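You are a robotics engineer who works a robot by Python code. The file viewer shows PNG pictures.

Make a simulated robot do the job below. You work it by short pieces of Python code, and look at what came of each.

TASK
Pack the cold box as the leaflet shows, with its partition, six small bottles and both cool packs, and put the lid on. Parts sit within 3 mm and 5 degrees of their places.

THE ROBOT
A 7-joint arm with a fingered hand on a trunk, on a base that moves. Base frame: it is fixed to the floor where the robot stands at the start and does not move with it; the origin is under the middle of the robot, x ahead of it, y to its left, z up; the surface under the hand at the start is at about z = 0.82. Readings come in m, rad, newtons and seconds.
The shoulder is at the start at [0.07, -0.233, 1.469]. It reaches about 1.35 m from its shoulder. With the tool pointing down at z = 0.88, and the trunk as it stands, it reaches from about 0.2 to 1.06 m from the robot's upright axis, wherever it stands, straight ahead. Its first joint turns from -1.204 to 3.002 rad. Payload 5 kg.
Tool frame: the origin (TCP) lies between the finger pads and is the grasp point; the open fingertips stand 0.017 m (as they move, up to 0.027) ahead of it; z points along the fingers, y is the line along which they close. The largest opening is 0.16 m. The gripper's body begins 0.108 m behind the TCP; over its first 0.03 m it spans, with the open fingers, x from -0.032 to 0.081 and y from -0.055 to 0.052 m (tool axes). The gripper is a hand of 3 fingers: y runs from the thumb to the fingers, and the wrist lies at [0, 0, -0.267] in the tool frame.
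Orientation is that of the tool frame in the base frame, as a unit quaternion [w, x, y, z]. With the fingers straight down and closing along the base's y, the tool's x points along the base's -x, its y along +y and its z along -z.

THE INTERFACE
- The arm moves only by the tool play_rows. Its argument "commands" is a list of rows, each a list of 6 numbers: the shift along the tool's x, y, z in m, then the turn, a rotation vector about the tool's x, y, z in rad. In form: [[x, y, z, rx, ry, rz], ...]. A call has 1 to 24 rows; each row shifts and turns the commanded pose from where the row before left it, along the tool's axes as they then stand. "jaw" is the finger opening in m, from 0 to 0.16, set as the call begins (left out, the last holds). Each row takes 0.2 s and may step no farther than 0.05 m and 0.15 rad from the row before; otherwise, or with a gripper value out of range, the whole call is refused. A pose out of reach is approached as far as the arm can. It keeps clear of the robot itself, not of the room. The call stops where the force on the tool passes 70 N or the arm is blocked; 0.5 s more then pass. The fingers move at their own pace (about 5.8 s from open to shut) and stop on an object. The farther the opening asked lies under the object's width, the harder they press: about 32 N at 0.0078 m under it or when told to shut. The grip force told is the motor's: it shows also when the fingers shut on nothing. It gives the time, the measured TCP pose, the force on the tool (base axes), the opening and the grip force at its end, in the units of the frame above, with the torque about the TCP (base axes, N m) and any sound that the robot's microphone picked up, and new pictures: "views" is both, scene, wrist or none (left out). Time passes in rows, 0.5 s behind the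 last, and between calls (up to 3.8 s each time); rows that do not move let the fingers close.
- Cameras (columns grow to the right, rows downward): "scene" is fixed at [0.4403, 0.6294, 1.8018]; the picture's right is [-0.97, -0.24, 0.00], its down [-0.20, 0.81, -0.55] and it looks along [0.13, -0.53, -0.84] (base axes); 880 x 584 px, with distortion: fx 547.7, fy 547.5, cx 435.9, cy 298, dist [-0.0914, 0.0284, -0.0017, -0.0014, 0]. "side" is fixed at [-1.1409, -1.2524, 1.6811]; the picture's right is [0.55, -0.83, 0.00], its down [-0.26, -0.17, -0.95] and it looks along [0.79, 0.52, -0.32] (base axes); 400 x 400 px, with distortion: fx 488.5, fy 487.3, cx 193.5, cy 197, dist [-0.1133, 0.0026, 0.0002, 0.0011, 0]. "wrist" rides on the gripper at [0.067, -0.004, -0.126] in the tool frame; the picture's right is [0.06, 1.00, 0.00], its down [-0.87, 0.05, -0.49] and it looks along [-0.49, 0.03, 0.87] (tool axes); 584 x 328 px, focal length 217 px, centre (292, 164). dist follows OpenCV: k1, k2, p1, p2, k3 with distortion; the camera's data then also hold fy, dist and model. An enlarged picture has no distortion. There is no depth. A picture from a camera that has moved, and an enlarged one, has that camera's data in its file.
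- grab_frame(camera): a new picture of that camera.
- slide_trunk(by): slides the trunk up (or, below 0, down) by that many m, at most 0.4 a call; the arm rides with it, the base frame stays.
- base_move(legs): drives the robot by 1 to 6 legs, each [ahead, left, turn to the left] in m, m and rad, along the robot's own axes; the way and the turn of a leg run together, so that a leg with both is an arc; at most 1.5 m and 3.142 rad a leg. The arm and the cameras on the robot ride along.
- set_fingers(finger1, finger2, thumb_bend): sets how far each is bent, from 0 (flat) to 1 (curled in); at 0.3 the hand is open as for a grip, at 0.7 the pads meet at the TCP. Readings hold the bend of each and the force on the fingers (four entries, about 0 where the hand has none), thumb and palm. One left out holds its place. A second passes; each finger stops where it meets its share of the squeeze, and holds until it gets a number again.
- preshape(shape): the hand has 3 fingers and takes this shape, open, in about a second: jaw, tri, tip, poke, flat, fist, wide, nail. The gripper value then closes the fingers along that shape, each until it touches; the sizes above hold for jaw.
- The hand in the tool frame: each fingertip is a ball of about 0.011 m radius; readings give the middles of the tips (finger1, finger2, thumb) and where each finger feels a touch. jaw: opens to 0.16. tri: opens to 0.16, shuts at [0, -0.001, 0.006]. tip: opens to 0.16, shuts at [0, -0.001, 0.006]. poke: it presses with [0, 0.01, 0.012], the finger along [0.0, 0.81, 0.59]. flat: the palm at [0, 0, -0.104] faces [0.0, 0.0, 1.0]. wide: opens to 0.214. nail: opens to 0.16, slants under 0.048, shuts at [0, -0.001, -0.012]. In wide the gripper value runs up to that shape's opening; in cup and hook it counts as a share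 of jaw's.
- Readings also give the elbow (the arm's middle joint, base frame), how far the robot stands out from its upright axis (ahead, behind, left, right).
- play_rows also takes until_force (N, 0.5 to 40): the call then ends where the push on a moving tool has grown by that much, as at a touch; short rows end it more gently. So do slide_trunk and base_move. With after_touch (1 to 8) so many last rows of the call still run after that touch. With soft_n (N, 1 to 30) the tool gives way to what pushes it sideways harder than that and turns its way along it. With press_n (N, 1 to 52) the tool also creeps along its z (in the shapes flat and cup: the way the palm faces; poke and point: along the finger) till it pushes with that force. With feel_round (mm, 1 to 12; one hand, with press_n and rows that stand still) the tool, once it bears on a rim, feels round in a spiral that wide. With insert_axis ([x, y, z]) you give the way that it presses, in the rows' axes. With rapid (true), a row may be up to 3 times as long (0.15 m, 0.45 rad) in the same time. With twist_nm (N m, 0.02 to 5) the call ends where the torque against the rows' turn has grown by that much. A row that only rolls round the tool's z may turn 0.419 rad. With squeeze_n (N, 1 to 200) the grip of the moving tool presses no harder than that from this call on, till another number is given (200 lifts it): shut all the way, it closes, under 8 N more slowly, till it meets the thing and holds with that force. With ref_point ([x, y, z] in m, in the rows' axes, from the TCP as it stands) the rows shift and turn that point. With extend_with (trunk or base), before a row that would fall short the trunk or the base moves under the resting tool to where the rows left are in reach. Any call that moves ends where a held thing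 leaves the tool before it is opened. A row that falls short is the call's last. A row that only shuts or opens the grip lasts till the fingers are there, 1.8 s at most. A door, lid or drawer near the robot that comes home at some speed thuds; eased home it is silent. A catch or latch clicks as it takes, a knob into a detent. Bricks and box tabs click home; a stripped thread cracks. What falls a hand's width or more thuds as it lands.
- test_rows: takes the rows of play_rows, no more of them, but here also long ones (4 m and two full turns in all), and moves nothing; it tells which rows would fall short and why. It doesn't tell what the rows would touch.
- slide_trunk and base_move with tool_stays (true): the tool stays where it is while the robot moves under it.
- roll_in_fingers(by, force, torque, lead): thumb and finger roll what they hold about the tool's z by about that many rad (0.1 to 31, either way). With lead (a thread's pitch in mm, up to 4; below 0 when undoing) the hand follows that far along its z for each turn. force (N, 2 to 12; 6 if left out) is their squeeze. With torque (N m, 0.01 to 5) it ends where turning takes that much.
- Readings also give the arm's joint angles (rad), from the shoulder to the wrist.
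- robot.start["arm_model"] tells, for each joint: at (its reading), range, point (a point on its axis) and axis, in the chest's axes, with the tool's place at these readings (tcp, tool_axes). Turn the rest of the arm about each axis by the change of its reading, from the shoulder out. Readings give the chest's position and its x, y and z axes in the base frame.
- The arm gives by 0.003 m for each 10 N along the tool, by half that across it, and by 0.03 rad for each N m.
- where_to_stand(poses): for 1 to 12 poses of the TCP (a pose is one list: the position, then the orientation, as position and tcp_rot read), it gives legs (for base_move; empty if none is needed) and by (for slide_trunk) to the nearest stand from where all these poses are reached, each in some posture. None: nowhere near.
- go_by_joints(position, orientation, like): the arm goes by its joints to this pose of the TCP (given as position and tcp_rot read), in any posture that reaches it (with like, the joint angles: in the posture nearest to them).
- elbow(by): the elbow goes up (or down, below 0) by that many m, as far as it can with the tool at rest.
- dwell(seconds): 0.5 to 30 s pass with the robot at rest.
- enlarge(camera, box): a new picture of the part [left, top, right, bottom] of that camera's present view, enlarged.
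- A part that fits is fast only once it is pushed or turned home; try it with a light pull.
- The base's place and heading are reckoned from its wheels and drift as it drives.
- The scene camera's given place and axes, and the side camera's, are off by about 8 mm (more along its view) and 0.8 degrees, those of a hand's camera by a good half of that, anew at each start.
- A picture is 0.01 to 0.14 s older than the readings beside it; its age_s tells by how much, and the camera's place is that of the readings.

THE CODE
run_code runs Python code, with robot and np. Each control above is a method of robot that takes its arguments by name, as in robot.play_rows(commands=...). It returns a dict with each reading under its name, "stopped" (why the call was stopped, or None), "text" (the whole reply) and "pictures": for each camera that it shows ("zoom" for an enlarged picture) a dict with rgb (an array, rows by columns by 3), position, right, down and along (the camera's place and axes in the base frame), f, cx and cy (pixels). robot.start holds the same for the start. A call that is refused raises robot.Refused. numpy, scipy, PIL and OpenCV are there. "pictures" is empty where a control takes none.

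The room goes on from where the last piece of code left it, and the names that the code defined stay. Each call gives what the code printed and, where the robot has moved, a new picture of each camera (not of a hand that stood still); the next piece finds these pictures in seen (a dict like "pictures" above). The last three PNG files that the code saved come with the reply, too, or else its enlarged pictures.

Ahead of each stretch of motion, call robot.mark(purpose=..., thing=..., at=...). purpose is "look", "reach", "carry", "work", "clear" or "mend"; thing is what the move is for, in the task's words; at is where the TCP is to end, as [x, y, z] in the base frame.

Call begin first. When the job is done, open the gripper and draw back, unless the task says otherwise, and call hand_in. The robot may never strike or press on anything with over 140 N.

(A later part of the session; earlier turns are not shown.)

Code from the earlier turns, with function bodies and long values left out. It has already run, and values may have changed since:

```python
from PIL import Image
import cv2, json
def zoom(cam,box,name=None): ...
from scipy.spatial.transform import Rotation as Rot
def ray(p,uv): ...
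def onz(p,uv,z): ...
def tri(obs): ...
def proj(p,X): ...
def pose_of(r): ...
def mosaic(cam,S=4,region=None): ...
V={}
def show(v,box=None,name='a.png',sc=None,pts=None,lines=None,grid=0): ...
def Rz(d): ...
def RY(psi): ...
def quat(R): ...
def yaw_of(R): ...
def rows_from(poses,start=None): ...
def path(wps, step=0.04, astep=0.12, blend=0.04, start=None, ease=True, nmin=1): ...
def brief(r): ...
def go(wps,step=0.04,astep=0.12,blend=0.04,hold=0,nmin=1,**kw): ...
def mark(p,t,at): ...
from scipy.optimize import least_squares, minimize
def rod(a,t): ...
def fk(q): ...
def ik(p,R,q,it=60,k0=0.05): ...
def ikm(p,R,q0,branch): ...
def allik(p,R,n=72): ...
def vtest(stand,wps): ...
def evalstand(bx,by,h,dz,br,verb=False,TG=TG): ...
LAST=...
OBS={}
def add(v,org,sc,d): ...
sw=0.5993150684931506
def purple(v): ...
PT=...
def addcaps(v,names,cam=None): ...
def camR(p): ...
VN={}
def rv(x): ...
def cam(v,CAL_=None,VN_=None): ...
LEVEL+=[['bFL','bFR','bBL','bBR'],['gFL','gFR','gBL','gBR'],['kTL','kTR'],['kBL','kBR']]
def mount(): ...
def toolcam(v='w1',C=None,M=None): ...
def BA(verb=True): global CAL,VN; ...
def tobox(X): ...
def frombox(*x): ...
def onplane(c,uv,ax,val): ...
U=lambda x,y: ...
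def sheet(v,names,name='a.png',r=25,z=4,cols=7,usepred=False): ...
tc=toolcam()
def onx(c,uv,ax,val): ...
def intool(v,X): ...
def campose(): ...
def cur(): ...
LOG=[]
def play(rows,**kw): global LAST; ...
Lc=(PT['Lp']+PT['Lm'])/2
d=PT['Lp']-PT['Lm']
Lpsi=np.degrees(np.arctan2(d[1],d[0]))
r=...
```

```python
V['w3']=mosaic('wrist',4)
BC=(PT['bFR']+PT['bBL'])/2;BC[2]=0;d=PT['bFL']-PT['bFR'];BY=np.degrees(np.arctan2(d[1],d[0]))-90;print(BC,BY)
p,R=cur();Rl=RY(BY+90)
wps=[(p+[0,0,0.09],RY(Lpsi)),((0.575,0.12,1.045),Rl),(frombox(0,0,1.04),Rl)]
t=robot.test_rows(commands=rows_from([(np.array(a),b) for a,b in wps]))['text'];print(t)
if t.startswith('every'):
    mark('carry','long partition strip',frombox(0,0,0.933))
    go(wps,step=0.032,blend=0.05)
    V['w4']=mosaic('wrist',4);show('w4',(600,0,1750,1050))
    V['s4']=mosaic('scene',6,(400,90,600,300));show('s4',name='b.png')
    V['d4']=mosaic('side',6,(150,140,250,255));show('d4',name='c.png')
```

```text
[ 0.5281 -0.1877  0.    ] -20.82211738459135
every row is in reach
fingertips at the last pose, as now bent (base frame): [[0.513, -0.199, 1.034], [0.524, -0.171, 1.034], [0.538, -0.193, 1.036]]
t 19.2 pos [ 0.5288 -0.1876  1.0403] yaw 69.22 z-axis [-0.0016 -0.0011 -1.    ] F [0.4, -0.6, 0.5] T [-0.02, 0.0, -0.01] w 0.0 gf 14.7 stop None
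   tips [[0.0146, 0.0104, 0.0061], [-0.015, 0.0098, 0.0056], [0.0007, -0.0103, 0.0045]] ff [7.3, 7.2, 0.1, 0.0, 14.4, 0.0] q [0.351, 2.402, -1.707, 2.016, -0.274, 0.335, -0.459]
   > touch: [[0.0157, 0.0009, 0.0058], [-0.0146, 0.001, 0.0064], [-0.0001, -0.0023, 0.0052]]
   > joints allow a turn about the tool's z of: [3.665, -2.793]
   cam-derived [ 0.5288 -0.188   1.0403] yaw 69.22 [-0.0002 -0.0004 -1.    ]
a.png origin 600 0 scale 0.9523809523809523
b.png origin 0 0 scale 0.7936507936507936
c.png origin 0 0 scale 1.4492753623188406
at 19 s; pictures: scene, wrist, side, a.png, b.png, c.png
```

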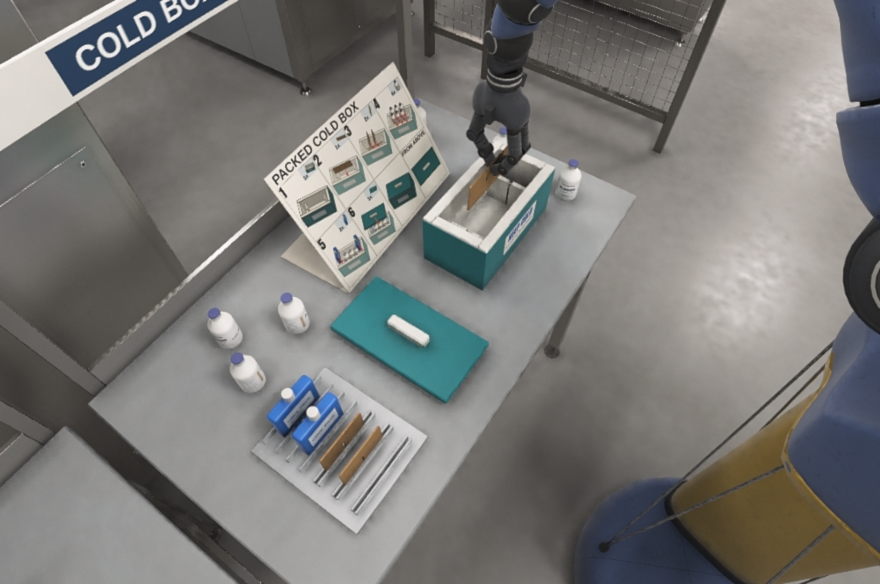

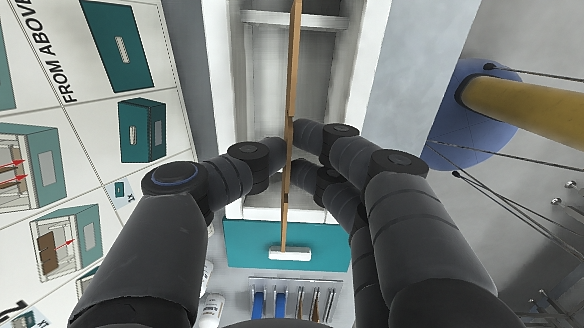

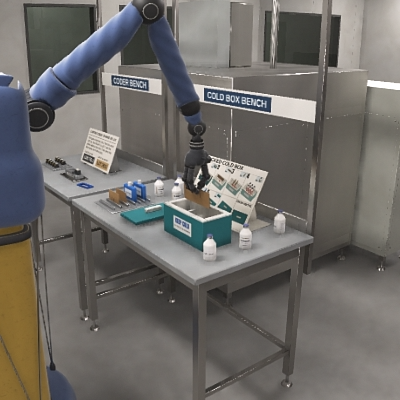

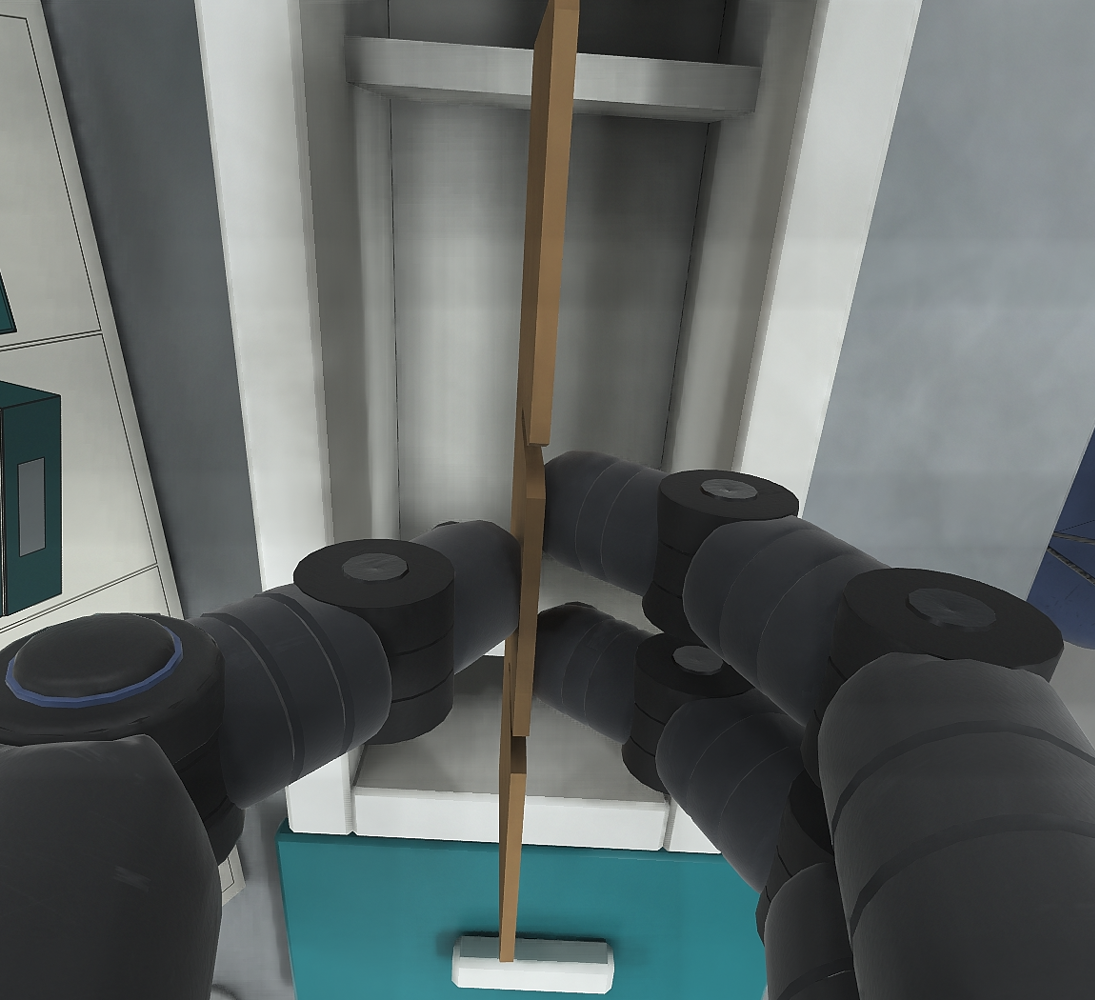

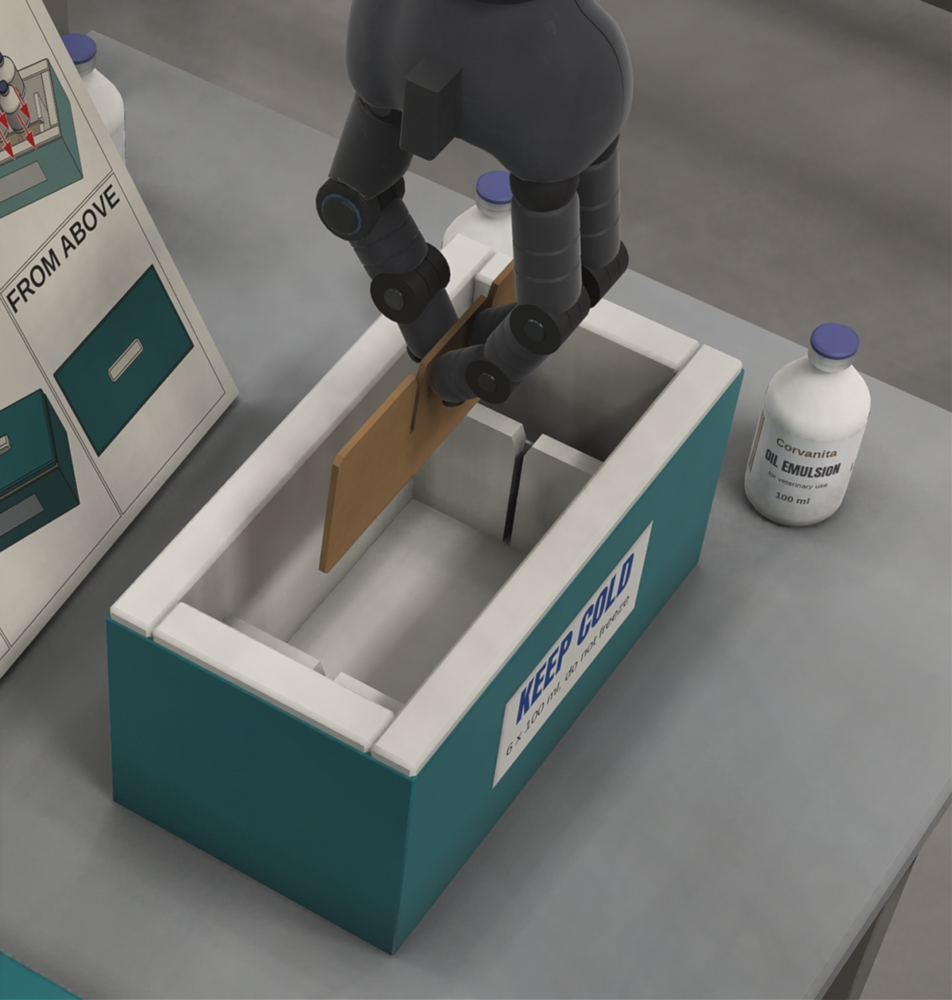

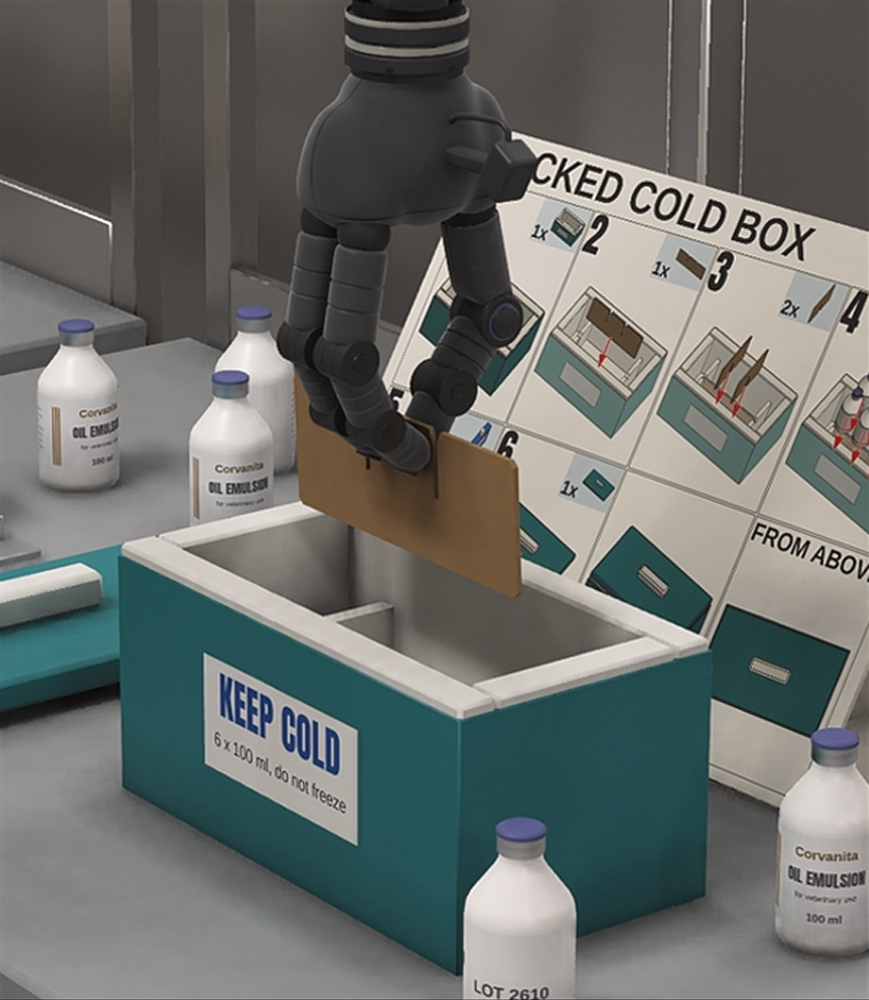

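```python
add('w4',(600,0),0.95238,dict(bBL=(277,831),rbo=(346,35),rbi=(347,82),lf4=(246,881)))
add('s0',(1220,660),1.5,dict(rbi=(561,307),rbo=(580,286)))
show('w4',(0,0,900,800),'a.png',sc=1.25)
show('s4',(0,200,700,900),'b.png',sc=1.5)
show('w4',(780,780,1480,1312),'c.png',sc=2)
```

```text
a.png origin 0 0 scale 1.25
b.png origin 0 200 scale 1.5
c.png origin 780 780 scale 2
at 19 s; pictures: a.png, b.png, c.png
```

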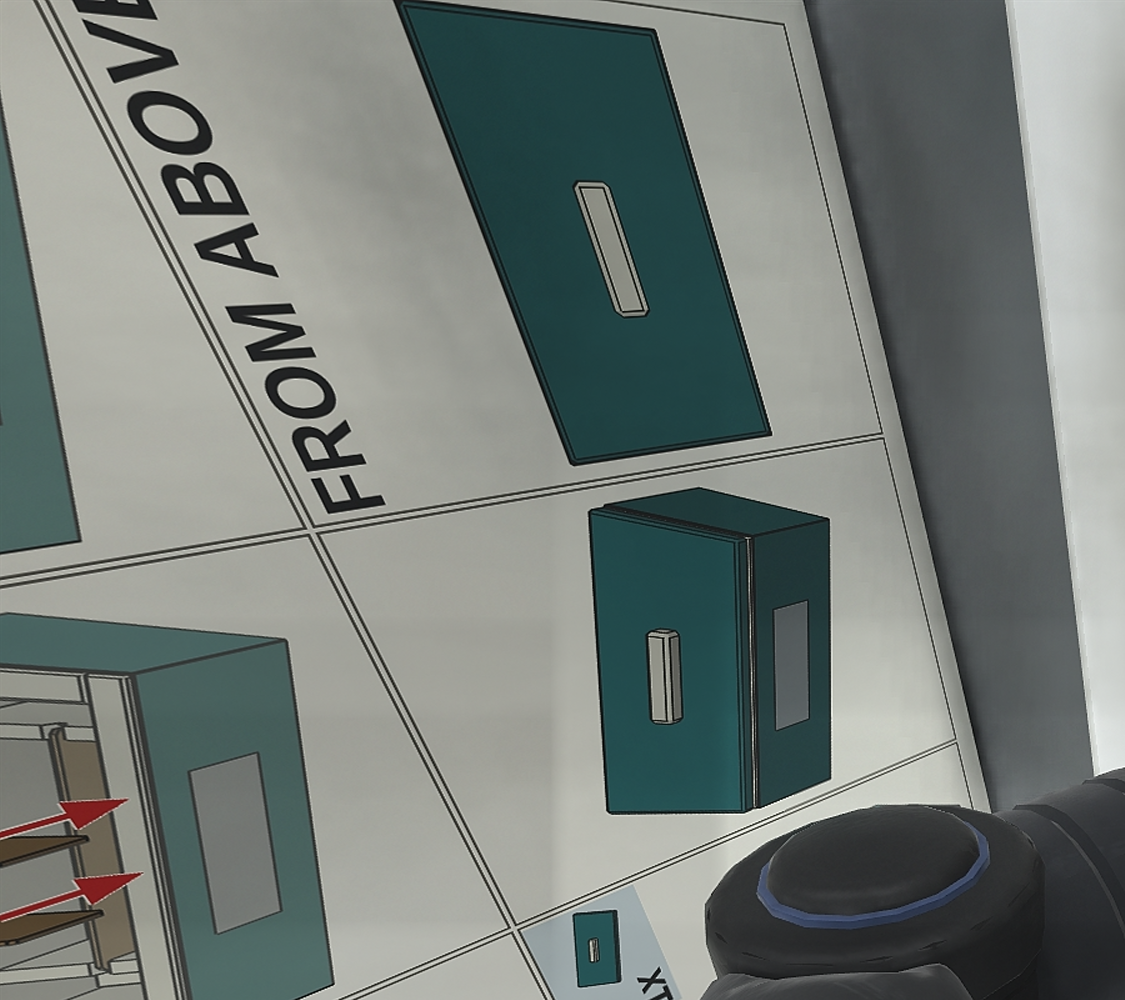

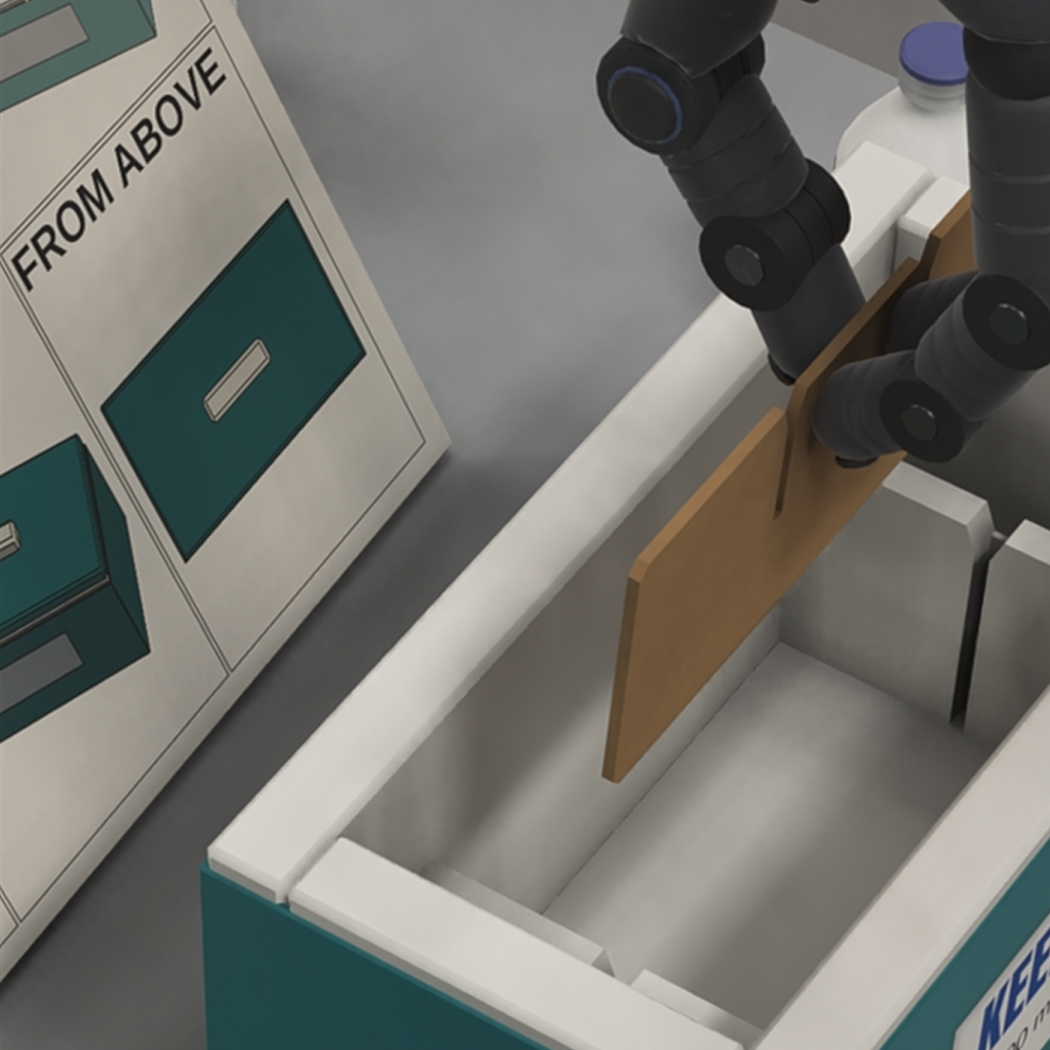

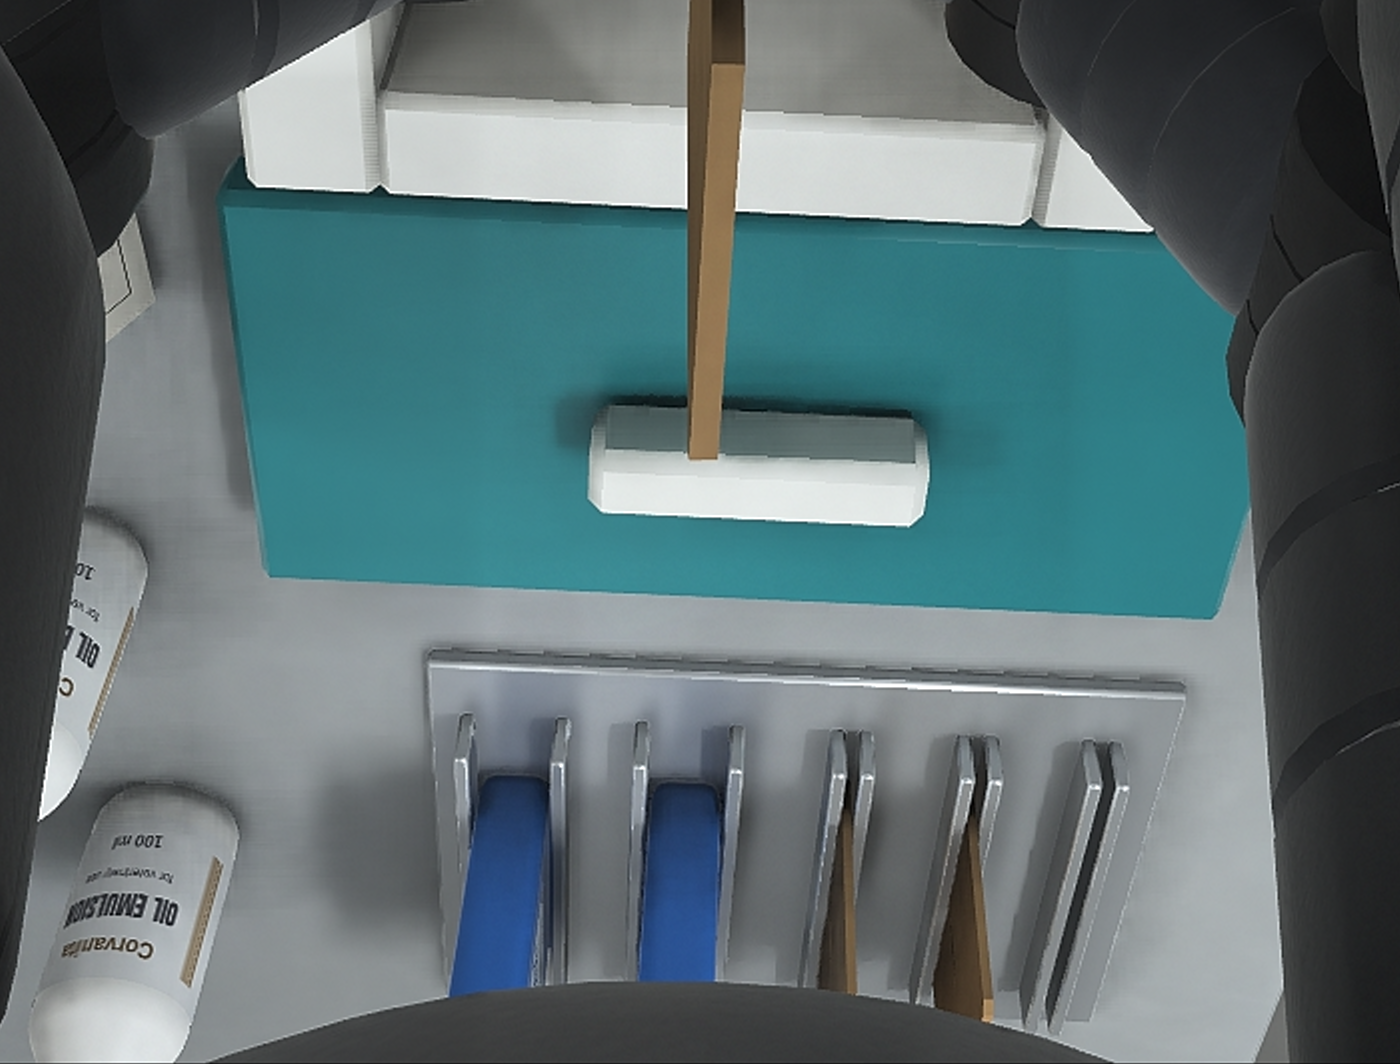

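```python
OBS.pop(('w4','bBL'));OBS.pop(('w4','lf4'))
add('w4',(0,0),1.25,dict(q1=(655,29),q2=(571,465),q3=(771,435),q4=(784,23),q5=(883,436)))
add('s4',(0,200),1.5,dict(q1=(366,354),q2=(101,410),q3=(186,563),q4=(425,441),q5=(230,673),q0=(288,199)))
add('d4',(0,0),1.44928,dict(q2=(723,609),q0=(849,651),q1=(820,739)))
add('w0',(0,0),sw,dict(q1=(664,104),q3=(768,150),q2=(762,185),q0=(649,138),q4=(666,81)))
add('w4',(780,780),2,dict(rk1=(427,658),rk2=(1186,693)))
LEVEL+=[['q1','q3'],['q0','q2'],['q4','q5']]
BA()
# box fit from teal corners
K={'bFL':(-1,1),'bFR':(-1,-1),'bBL':(1,1),'bBR':(1,-1),'gFL':(-1,1),'gFR':(-1,-1),'gBL':(1,1),'gBR':(1,-1)}
def fb(x):
    r=[]
    for (v,k),uv in OBS.items():
        if k in K: r+=list(proj(cam(v),np.r_[x[:2],0]+Rz(x[2])@[K[k][0]*x[3],K[k][1]*x[4],x[5] if k[0]=='b' else x[6]])-uv)
    return r
s=least_squares(fb,[*BC[:2],BY,.0765,.1425,.95,.82],x_scale=[1e-3,1e-3,.1,1e-3,1e-3,1e-3,1e-3]);print(s.x,np.round(s.fun,1))
BC=np.r_[s.x[:2],0];BY=s.x[2];ZT=s.x[6]
c4=cam('w4');W=lambda x,y:np.array([x,y])/0.95238+(600,0)
for n,uv in dict(bo=(346,35),bi=(347,82),fo=(761,67),fi=(756,112)).items(): print('rib',n,onplane(c4,W(*uv),2,ZT+.09))
for uv in [(390,97),(400,530),(707,124),(666,470)]: print('floor',onplane(c4,W(*uv),2,ZT+.02))
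for uv in [(203,0),(268,570),(289,0),(325,530),(828,0),(744,460),(917,0),(812,500)]: print('rim',onplane(c4,W(*uv),2,ZT+.134))
for uv in [(381,184),(1031,218),(385,108),(1033,142)]: print('notch',onplane(c4,np.array(uv)/2+780,2,ZT+.133))
print('rib pts',tobox(PT['rbi']),tobox(PT['rbo']))
c=cam('s4');S=lambda x,y:np.array([x,y])/1.5+(0,200);D=lambda x,y:np.array([x,y])/1.44928
for uv in [(951,722),(962,728),(966,527),(1005,545),(973,560),(986,563)]: print('groove',onplane(c,S(*uv),1,-0.0815))
print('groove back',onplane(c,S(997,538),0,0),onplane(c,S(999,535),0,0))
for n,o in dict(pbot=[(c,S(611,780)),(cam('d4'),D(301,501))],slot=[(c,S(778,517)),(cam('d4'),D(368,468))],ptop=[(c,S(647,556)),(c4,np.array([703,459])/2+780)]).items():
    X,e=tri(o);print(n,tobox(X),e,intool('w4',X))
for uv in [(520,596),(515,460),(437,498),(522,589),(517,598)]: print('d4',onplane(cam('d4'),D(*uv),0,0.0))
print('tcp',tobox(V['w4']['tcp']))
zt=V['w4']['tcp'][2]+0.0035
for uv in [(566,10),(540,444),(536,499),(521,736),(518,772),(506,961)]: print('strip top',onplane(c4,W(*uv),2,zt))
for uv in [(534,47),(514,450),(501,780)]: print('strip bottom, +u face',onplane(c4,W(*uv),2,zt-0.07))
```

```text
d0 rms 0.62 [] 
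d1 rms 0.81 [] 
d4 rms 2.53 [('q2', array([ 1.6, -3.4])), ('q1', array([-4.9,  0.4]))] 
s0 rms 0.58 [] 
s4 rms 0.50 [] 
w0 rms 0.64 [] [ 0.001  -0.0082 -0.0002  0.0011  0.0002 -0.0065]
w1 rms 0.65 [] [ 0.0002 -0.0002  0.0004 -0.0012 -0.0012  0.0005]
w2 rms 0.54 [] [-0.0002  0.0002 -0.0006 -0.0019  0.0005  0.0006]
w4 rms 0.60 [] [-0.0001  0.0002  0.0002  0.0008 -0.001   0.0007]
tip d1 [0.4 0.7]
tip d1 [-1.5  0.6]
sil [-0.3 -0.2 -0.1 -0.1 -0.  -0.5 -0.9]
sil [-0.6  0.   0.1  0.2  0.  -0.4]
sil [-0.1  0.3  0.5  0.7  0.6]
{'wrist': array([ 0.0034,  0.001 , -0.0035,  0.003 , -0.0017, -0.0022]), 'scene': array([-0.0031, -0.0057,  0.0047, -0.0065, -0.0025, -0.0008]), 'side': array([-0.0072,  0.0041, -0.0032, -0.0058,  0.0126,  0.0023])}
sd wrist [0.0005 0.0004 0.0007 0.0018 0.0018 0.0016] sd pts [0.0009 0.0009 0.0011]
[  0.5285  -0.1891 -20.6478   0.077    0.1426   0.9507   0.82  ] [ 1.   2.8 -0.3 -0.1  1.1 -1.  -1.2  0.6 -0.7 -2.6  0.3 -0.3  0.4 -0.9 -0.3 -0.7 -0.5 -1.5  0.   1.1 -0.7  0.3 -0.8  0.8 -0.9  0.2 -0.   0.2]
rib bo [ 0.0538 -0.0921  0.91  ]
rib bi [ 0.054  -0.0819  0.91  ]
rib fo [-0.0546 -0.092   0.91  ]
rib fi [-0.0552 -0.0819  0.91  ]
floor [ 0.054  -0.0826  0.84  ]
floor [0.0539 0.0755 0.84  ]
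floor [-0.0542 -0.0815  0.84  ]
floor [-0.057   0.0415  0.84  ]
rim [ 0.0747 -0.092   0.954 ]
rim [0.0742 0.0414 0.954 ]
rim [ 0.0566 -0.0932  0.954 ]
rim [0.0569 0.0278 0.954 ]
rim [-0.057  -0.1002  0.954 ]
rim [-0.0576  0.0001  0.954 ]
rim [-0.0758 -0.1014  0.954 ]
rim [-0.0785  0.0102  0.954 ]
notch [0.0548 0.1421 0.953 ]
notch [-0.0548  0.1427  0.953 ]
notch [0.0533 0.1255 0.953 ]
notch [-0.0529  0.1259  0.953 ]
rib pts [ 0.0539 -0.0819  0.9106] [ 0.0535 -0.092   0.9113]
groove [ 0.001  -0.0815  0.8426]
groove [-0.0023 -0.0815  0.8424]
groove [ 0.0051 -0.0815  0.9108]
groove [-0.0061 -0.0815  0.911 ]
groove [ 0.0018 -0.0815  0.9012]
groove [-0.0018 -0.0815  0.9023]
groove back [ 0.     -0.0897  0.903 ] [ 0.     -0.0907  0.9033]
pbot [0.002  0.0906 0.9771] [0.0009, 0.0009] [-0.0892 -0.0021  0.063 ]
slot [-0.0007  0.0306  1.0109] [0.0001, 0.0001] [-0.0292  0.0005  0.0294]
ptop [-0.0008  0.0881  1.0474] [0.0002, 0.0002] [-0.0866  0.0007 -0.0072]
d4 [ 0.     -0.0909  0.9787]
d4 [ 0.     -0.0857  1.0459]
d4 [ 0.     -0.0251  1.0103]
d4 [ 0.     -0.0924  0.9827]
d4 [ 0.     -0.0886  0.977 ]
tcp [-0.0003  0.0015  1.0403]
strip top [-0.0007 -0.0833  1.0438]
strip top [-0.0009 -0.0282  1.0438]
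strip top [-0.0008 -0.0191  1.0438]
strip top [-0.0008  0.0287  1.0438]
strip top [-0.0007  0.0375  1.0438]
strip top [-0.0006  0.0926  1.0438]
strip bottom, +u face [ 0.0041 -0.0863  0.9738]
strip bottom, +u face [ 0.0043 -0.005   0.9738]
strip bottom, +u face [0.0034 0.0985 0.9738]
at 19 s; pictures: none, as the robot has not moved
```

```python
for k in ('q0','q1','q2'): OBS.pop(('d4',k))
UU,VV=Rz(BY)[:,0],Rz(BY)[:,1]
p,R=cur();print(tobox(p))
Rt=rod(VV,np.radians(2.7))@R;print(Rt[:,2]@UU)
tgt=p+UU*0.0006-VV*0.0027;tgt[2]=0.979
go([(tgt,Rt)],step=0.014)
print(tobox(cur()[0]),tobox(tgt))
V['w5']=mosaic('wrist',4,(150,0,440,270));show('w5',sc=1)
V['s5']=mosaic('scene',6,(415,130,562,260));show('s5',name='b.png',sc=1.4)
```

```text
[-0.0002  0.0014  1.0403]
-0.047817156912263986
t 20.7 pos [ 0.5253 -0.1914  0.9793] yaw 69.38 z-axis [-0.0446  0.0153 -0.9989] F [0.8, -0.1, 0.4] T [-0.02, 0.01, -0.02] w 0.0 gf 15.2 stop None
   tips [[0.0146, 0.0104, 0.0061], [-0.015, 0.0098, 0.0056], [0.0007, -0.0103, 0.0045]] ff [7.3, 7.2, 0.0, 0.0, 14.3, 0.1] q [0.368, 2.29, -1.754, 1.962, -0.26, 0.319, -0.459]
   > touch: [[0.0152, 0.0005, 0.0067], [-0.0152, 0.0012, 0.0056], [0.0001, -0.002, 0.005]]
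   > joints allow a turn about the tool's z of: [3.665, -2.793]
   cam-derived [ 0.5264 -0.1901  0.98  ] yaw 69.34 [-0.0427  0.0172 -0.9989]
[-0.0019 -0.0025  0.9796] [ 0.0004 -0.0013  0.979 ]
a.png origin 0 0 scale 1
b.png origin 0 0 scale 1.4
at 21 s; pictures: scene, wrist, side, a.png, b.png
```

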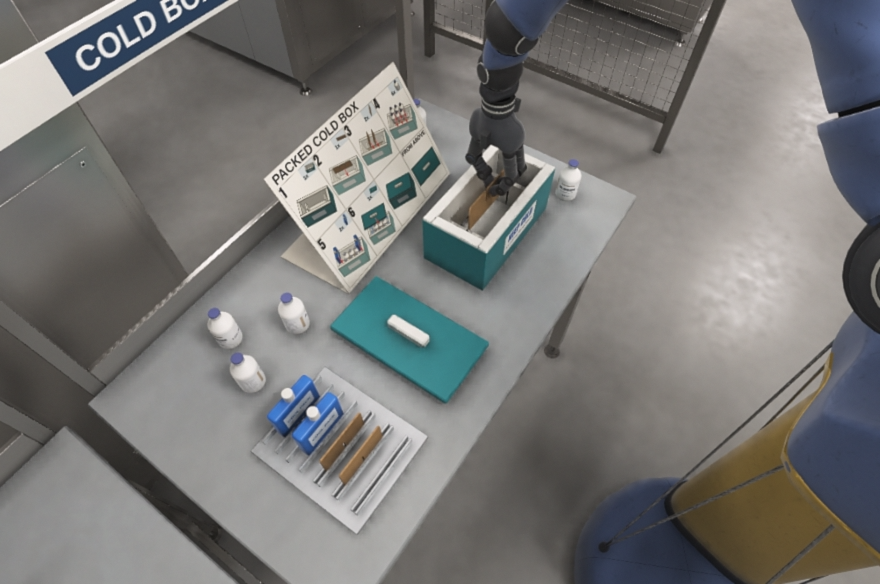

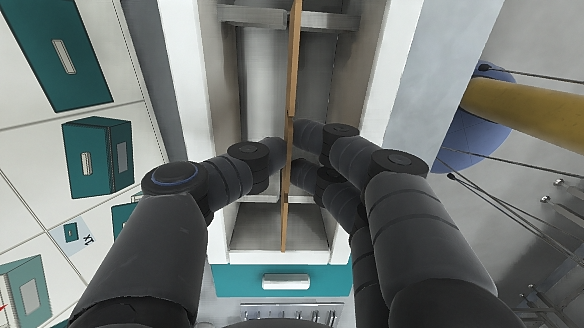

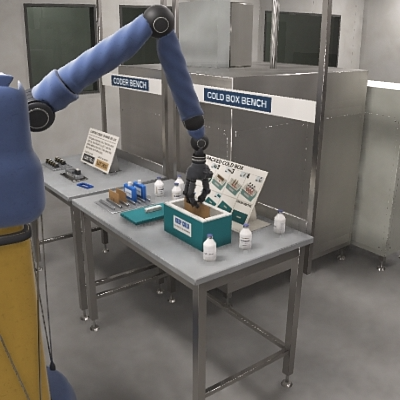

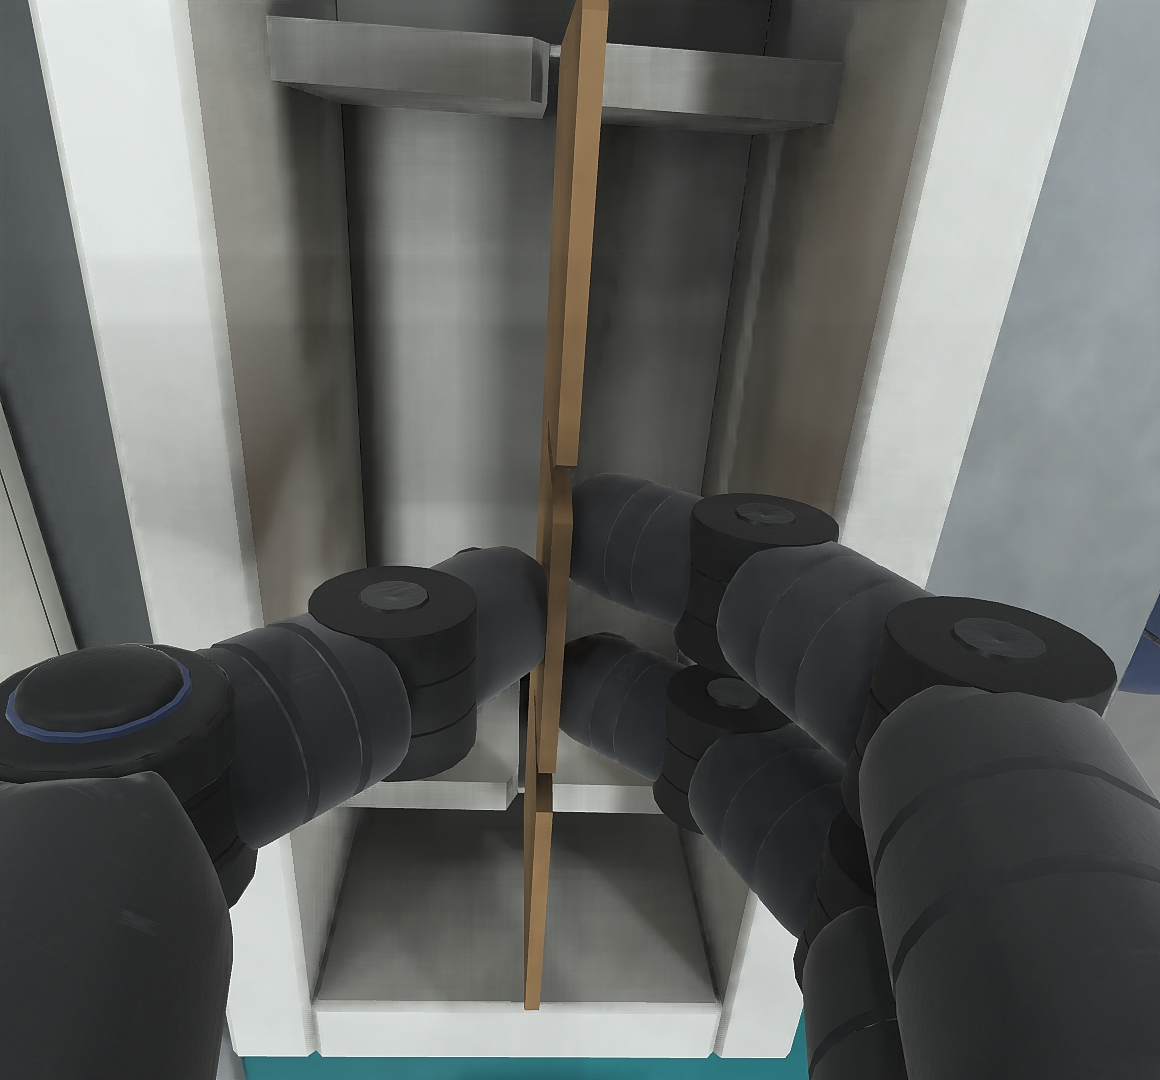

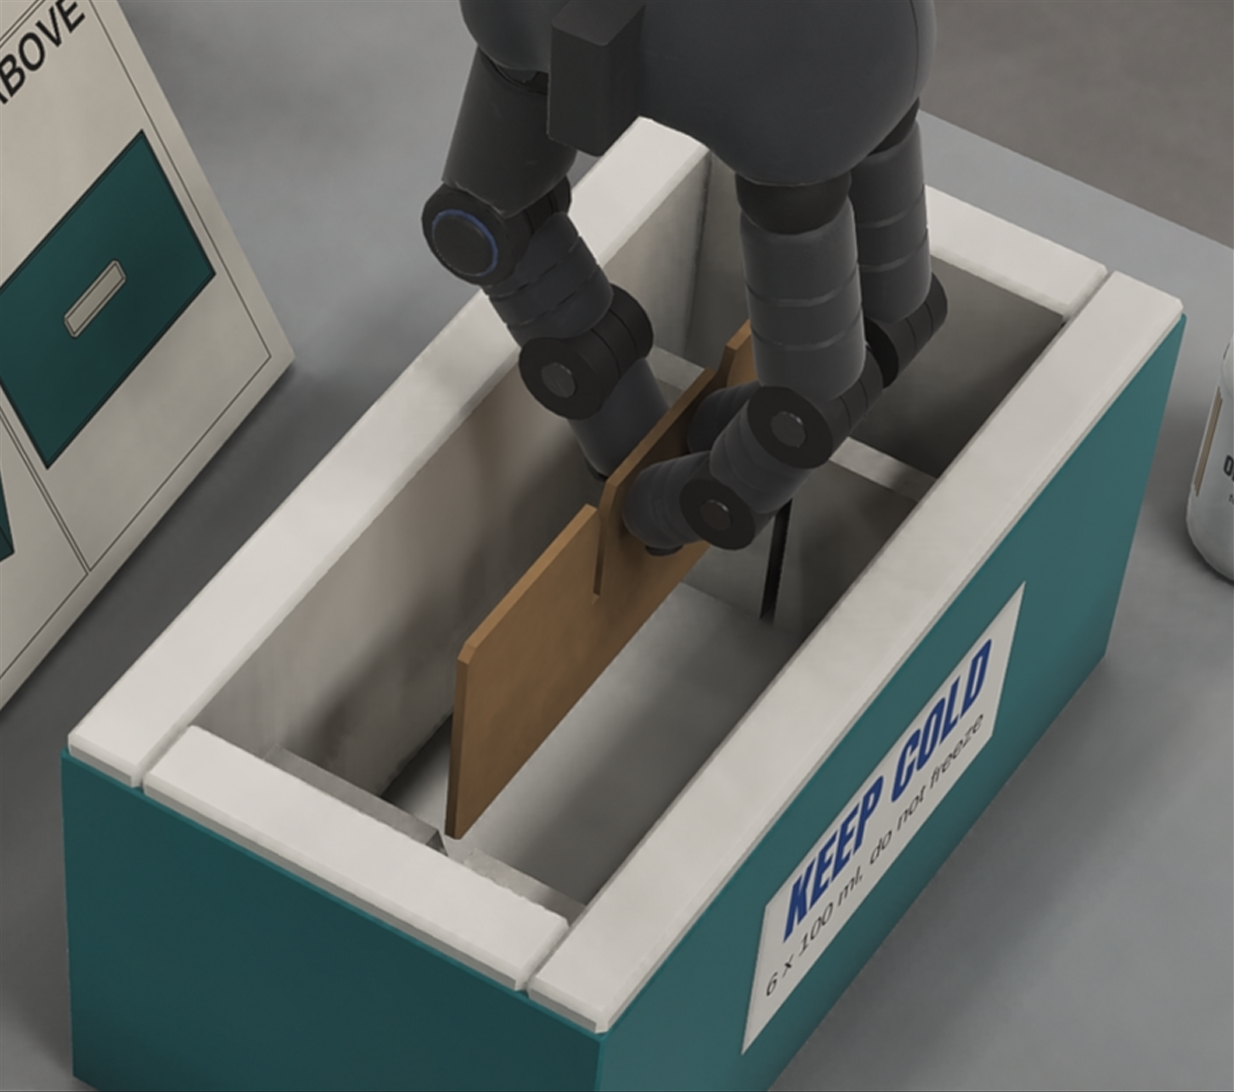

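```python
def pnp(v,pairs):
    p=V[v]
    def f(n):
        c=cam(v,None,{v:n});return np.r_[np.concatenate([(proj(c,frombox(*X))-uv)/1.5 for X,uv in pairs]),n/np.r_[[.003]*3,[.003]*3]]
    s=least_squares(f,np.zeros(6),x_scale=1e-3);VN[v]=s.x;print('pnp',Rz(BY).T@s.x[:3],s.x[3:],(s.fun[:-6]*1.5).round(1));return cam(v)
c5=pnp('w5',[((.054,-.092,.91),(268,16)),((.054,-.0819,.91),(272,79)),((-.0545,-.092,.91),(843,62)),((-.0545,-.0819,.91),(834,124)),((.0548,.1424,.953),(315,1051)),((-.0548,.1424,.953),(714,1052))])
zb_=V['w5']['tcp'][2]-0.063+VN['w5'][2]
for uv in [(562,49),(540,472),(526,819)]: print('strip bottom +u face',onplane(c5,uv,2,zb_))
for uv in [(594,10),(567,466),(547,773),(532,1009)]: print('strip top',onplane(c5,uv,2,zb_+.07))
for uv,z in [((533,37),.91),((551,50),.902),((555,44),.902),((555,56),.902),((508,783),.91),((507,809),.91),((518,780),.902),((521,789),.902),((521,793),.902)]: print('groove',onplane(c5,uv,2,z))
print('scene pbot',onplane(cam('s5'),np.array([454,837])/1.4,2,zb_),onplane(cam('s4'),S(611,780),2,0.977))
```

```text
pnp [ 0.0004 -0.0008 -0.0014] [-0.001   0.0006 -0.0013] [-0.7 -1.2  1.   1.6  1.2 -0.  -0.9 -0.5  0.6  0.3 -1.4 -0.2]
strip bottom +u face [-0.0001 -0.09    0.9149]
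strip bottom +u face [ 0.0002 -0.0101  0.9149]
strip bottom +u face [-0.0006  0.0919  0.9149]
strip top [-0.0013 -0.0869  0.9849]
strip top [-0.0015 -0.033   0.9849]
strip top [-0.0014  0.0226  0.9849]
strip top [-0.0014  0.0848  0.9849]
groove [ 0.0053 -0.0919  0.91  ]
groove [ 0.0016 -0.0909  0.902 ]
groove [ 0.0009 -0.092   0.902 ]
groove [ 0.0008 -0.09    0.902 ]
groove [0.0049 0.0829 0.91  ]
groove [0.0049 0.0924 0.91  ]
groove [0.0019 0.0879 0.902 ]
groove [0.0009 0.0913 0.902 ]
groove [0.0009 0.0928 0.902 ]
scene pbot [-0.0009  0.0858  0.9149] [0.0029 0.0898 0.977 ]
at 21 s; pictures: none, as the robot has not moved
```

```python
p,R=cur();a=p+UU*0.0016+VV*0.0014
r=go([(np.r_[a[:2],0.970],R),(np.r_[a[:2],0.935],R)],step=0.005,blend=0.003,until_force=3.5)
print(tobox(cur()[0]))
V['w6']=mosaic('wrist',4,(150,0,440,270));show('w6',sc=0.9)
V['s6']=mosaic('scene',6,(415,130,562,260));show('s6',name='b.png',sc=1.2)
```

```text
t 23.2 pos [ 0.5282 -0.1902  0.9325] yaw 69.38 z-axis [-0.0446  0.0153 -0.9989] F [0.5, -0.1, -0.3] T [0.01, -0.01, 0.03] w 0.0 gf 14.6 stop None
   tips [[0.0146, 0.0104, 0.0061], [-0.015, 0.0098, 0.0056], [0.0007, -0.0103, 0.0045]] ff [7.2, 7.2, 0.0, 0.0, 14.4, 0.0] q [0.387, 2.211, -1.792, 1.927, -0.234, 0.274, -0.452]
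   > touch: [[0.0151, 0.0011, 0.0067], [-0.015, 0.0014, 0.0057], [-0.0002, -0.0017, 0.0048]]
   > joints allow a turn about the tool's z of: [3.665, -2.793]
   cam-derived [ 0.5281 -0.19    0.9331] yaw 69.33 [-0.0439  0.0168 -0.9989]
[-0.     -0.001   0.9328]
a.png origin 0 0 scale 0.9
b.png origin 0 0 scale 1.2
at 23 s; pictures: scene, wrist, side, a.png, b.png
```

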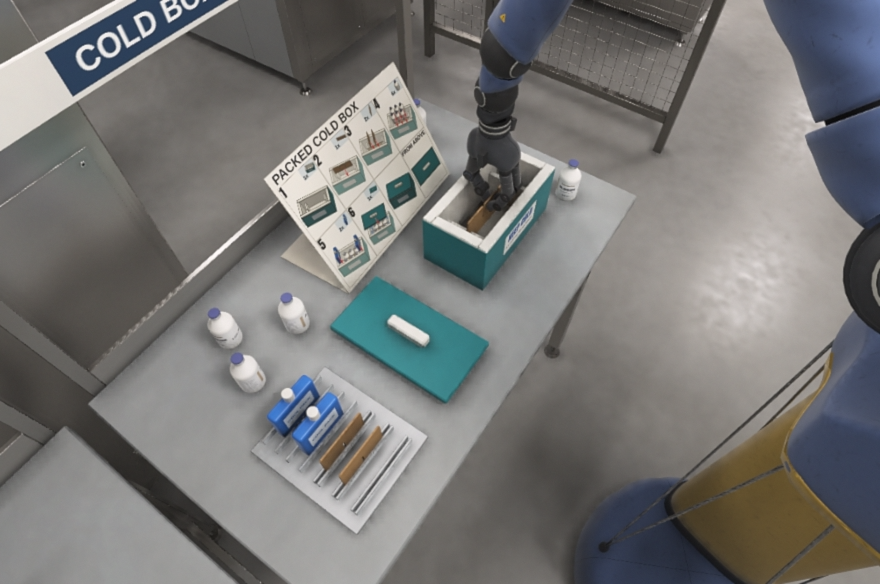

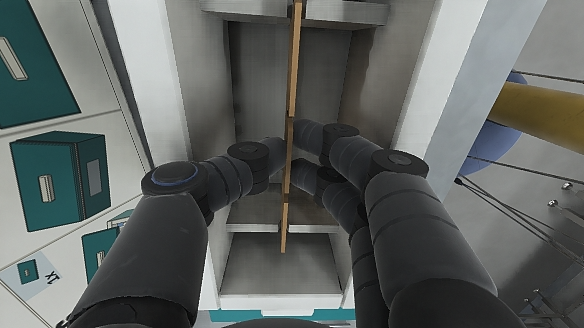

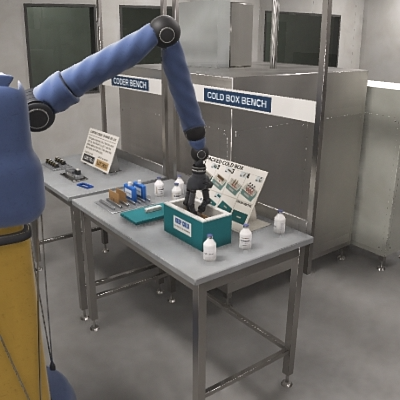

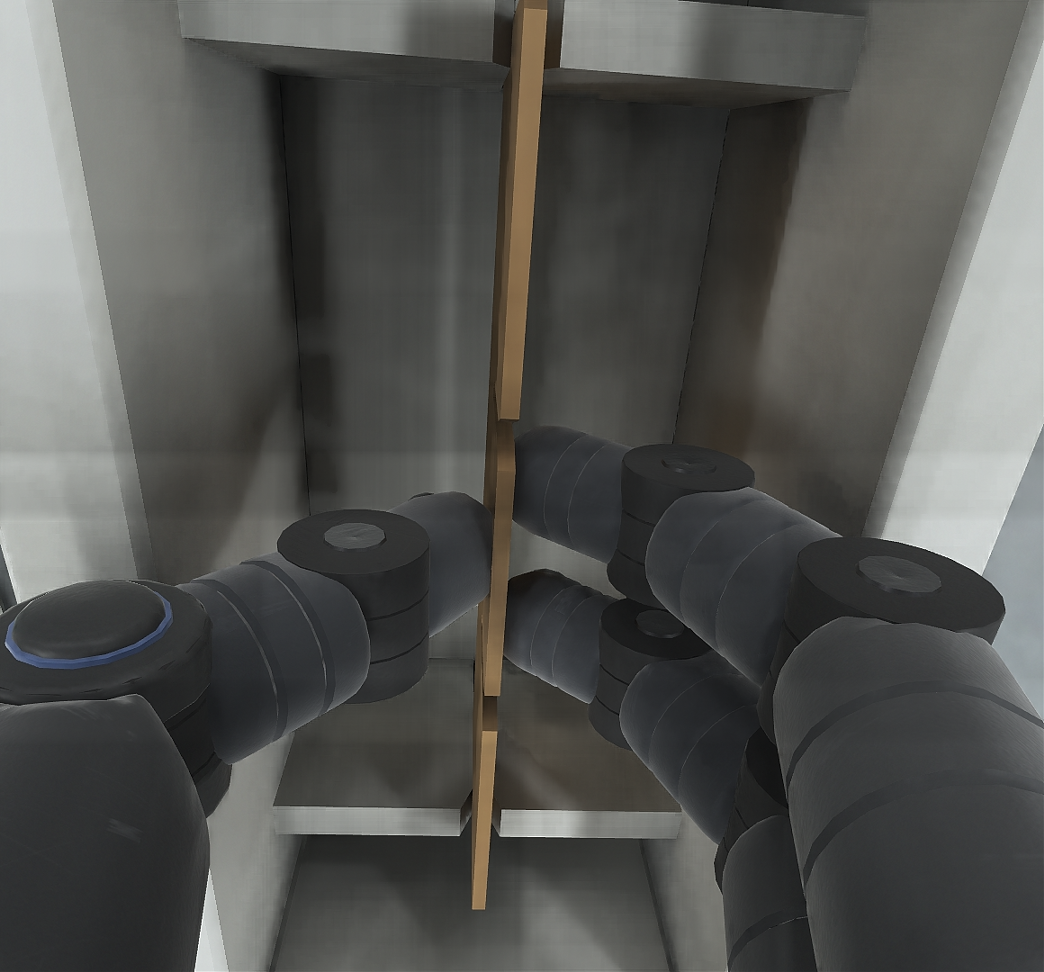

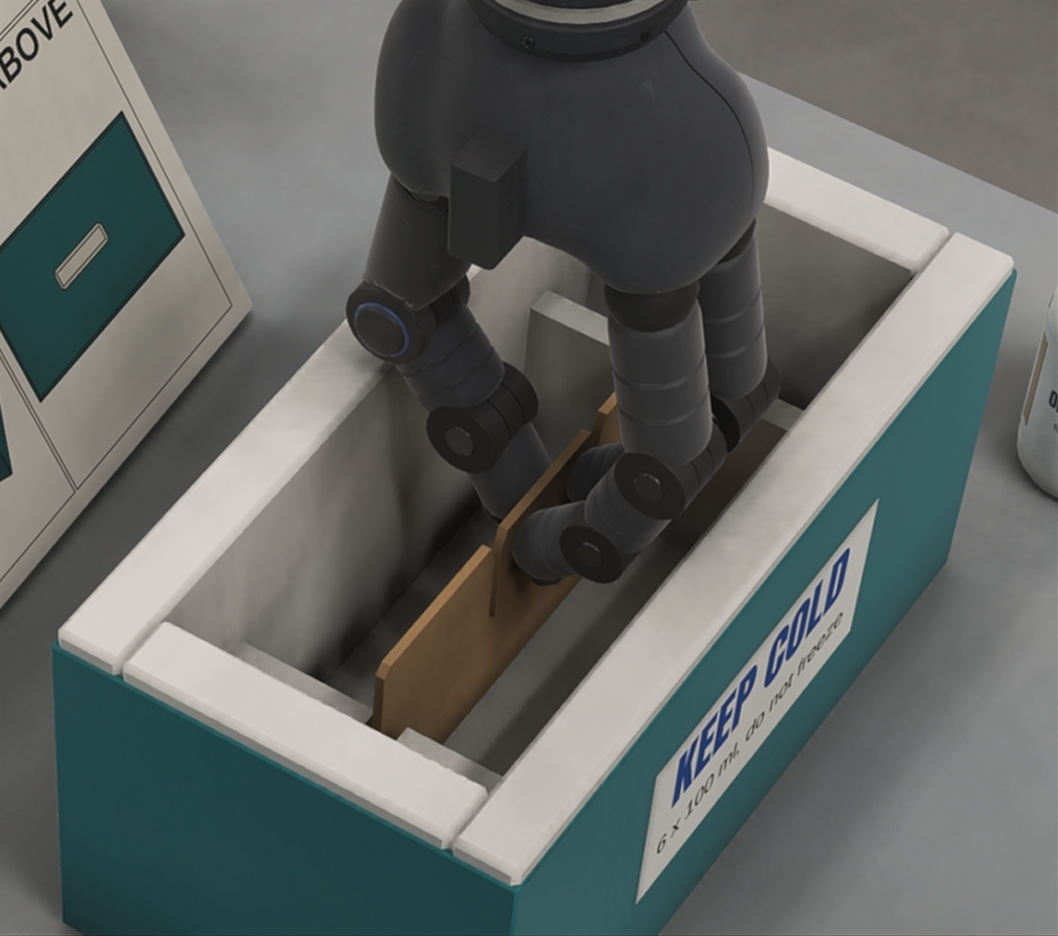

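```python
tc=toolcam('w6');p,R=cur();J={}
for n,uv,uv2,x in (('td',(354,536),(459,441),.0123),('tm',(90,628),(379,329),.0148),('fd',(688,463),(590,553),.026),('fm',(899,573),(647,487),.0267)):
    o,d=ray(cam('s6'),np.array(uv2)/1.2);o=R.T@(o-p);d=R.T@d;b=o+d*(-x-o[0])/d[0]
    a=onx(tc,np.array(uv)/0.9,0,x);print(n,a,b);J[n]=np.r_[0,(a[1:]+b[1:])/2]
for dz in (0,.004,.008,.012):
  for s,rad,u in (('t',.013,.054),('f',.012,-.0545)):
    A,B=[tobox(p+R@J[s+k])[[0,2]]-[0,dz] for k in 'dm'];P=np.linspace(A,B,40)
    print(dz,s,round(min(np.linalg.norm(P-[u,.954],axis=1))-rad,4),end=' | ')
  print()
```

```text
td [ 0.0123 -0.0237 -0.016 ] [-0.0123 -0.024  -0.0177]
tm [ 0.0148 -0.0492 -0.0506] [-0.0148 -0.0506 -0.0504]
fd [ 0.026   0.0295 -0.0101] [-0.026   0.0292 -0.0129]
fm [ 0.0267  0.0478 -0.047 ] [-0.0267  0.0459 -0.0493]
0 t 0.0058 | 0 f 0.0085 | 
0.004 t 0.0032 | 0.004 f 0.007 | 
0.008 t 0.0006 | 0.008 f 0.0054 | 
0.012 t -0.002 | 0.012 f 0.0038 |
at 23 s; pictures: none, as the robot has not moved
```

```python
mark('clear','long partition strip',frombox(0,0,1.0))
r=play([[0]*6],jaw=0.007)
V['w7']=mosaic('wrist',4,(150,0,440,270));show('w7',sc=0.9)
V['s7']=mosaic('scene',6,(415,130,562,260));show('s7',name='b.png',sc=1.2)
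```

```text
t 24.2 pos [ 0.5279 -0.1902  0.9329] yaw 69.38 z-axis [-0.0446  0.0153 -0.9989] F [-0.2, 1.0, -0.4] T [0.02, -0.01, -0.03] w 0.0059 gf 0.1 stop None
   tips [[0.0155, 0.0129, 0.0058], [-0.0145, 0.0133, 0.0054], [-0.0001, -0.0141, 0.0038]] ff [0.0, 0.1, 0.1, 0.1, 0.0, 0.0] q [0.387, 2.213, -1.792, 1.929, -0.234, 0.274, -0.452]
   > mean force: [-0.1, -0.01, -0.3]
   > joints allow a turn about the tool's z of: [3.665, -2.793]
   cam-derived [ 0.5278 -0.1899  0.9334] yaw 69.33 [-0.0439  0.0163 -0.9989]
a.png origin 0 0 scale 0.9
b.png origin 0 0 scale 1.2
at 24 s; pictures: scene, wrist, side, a.png, b.png
```

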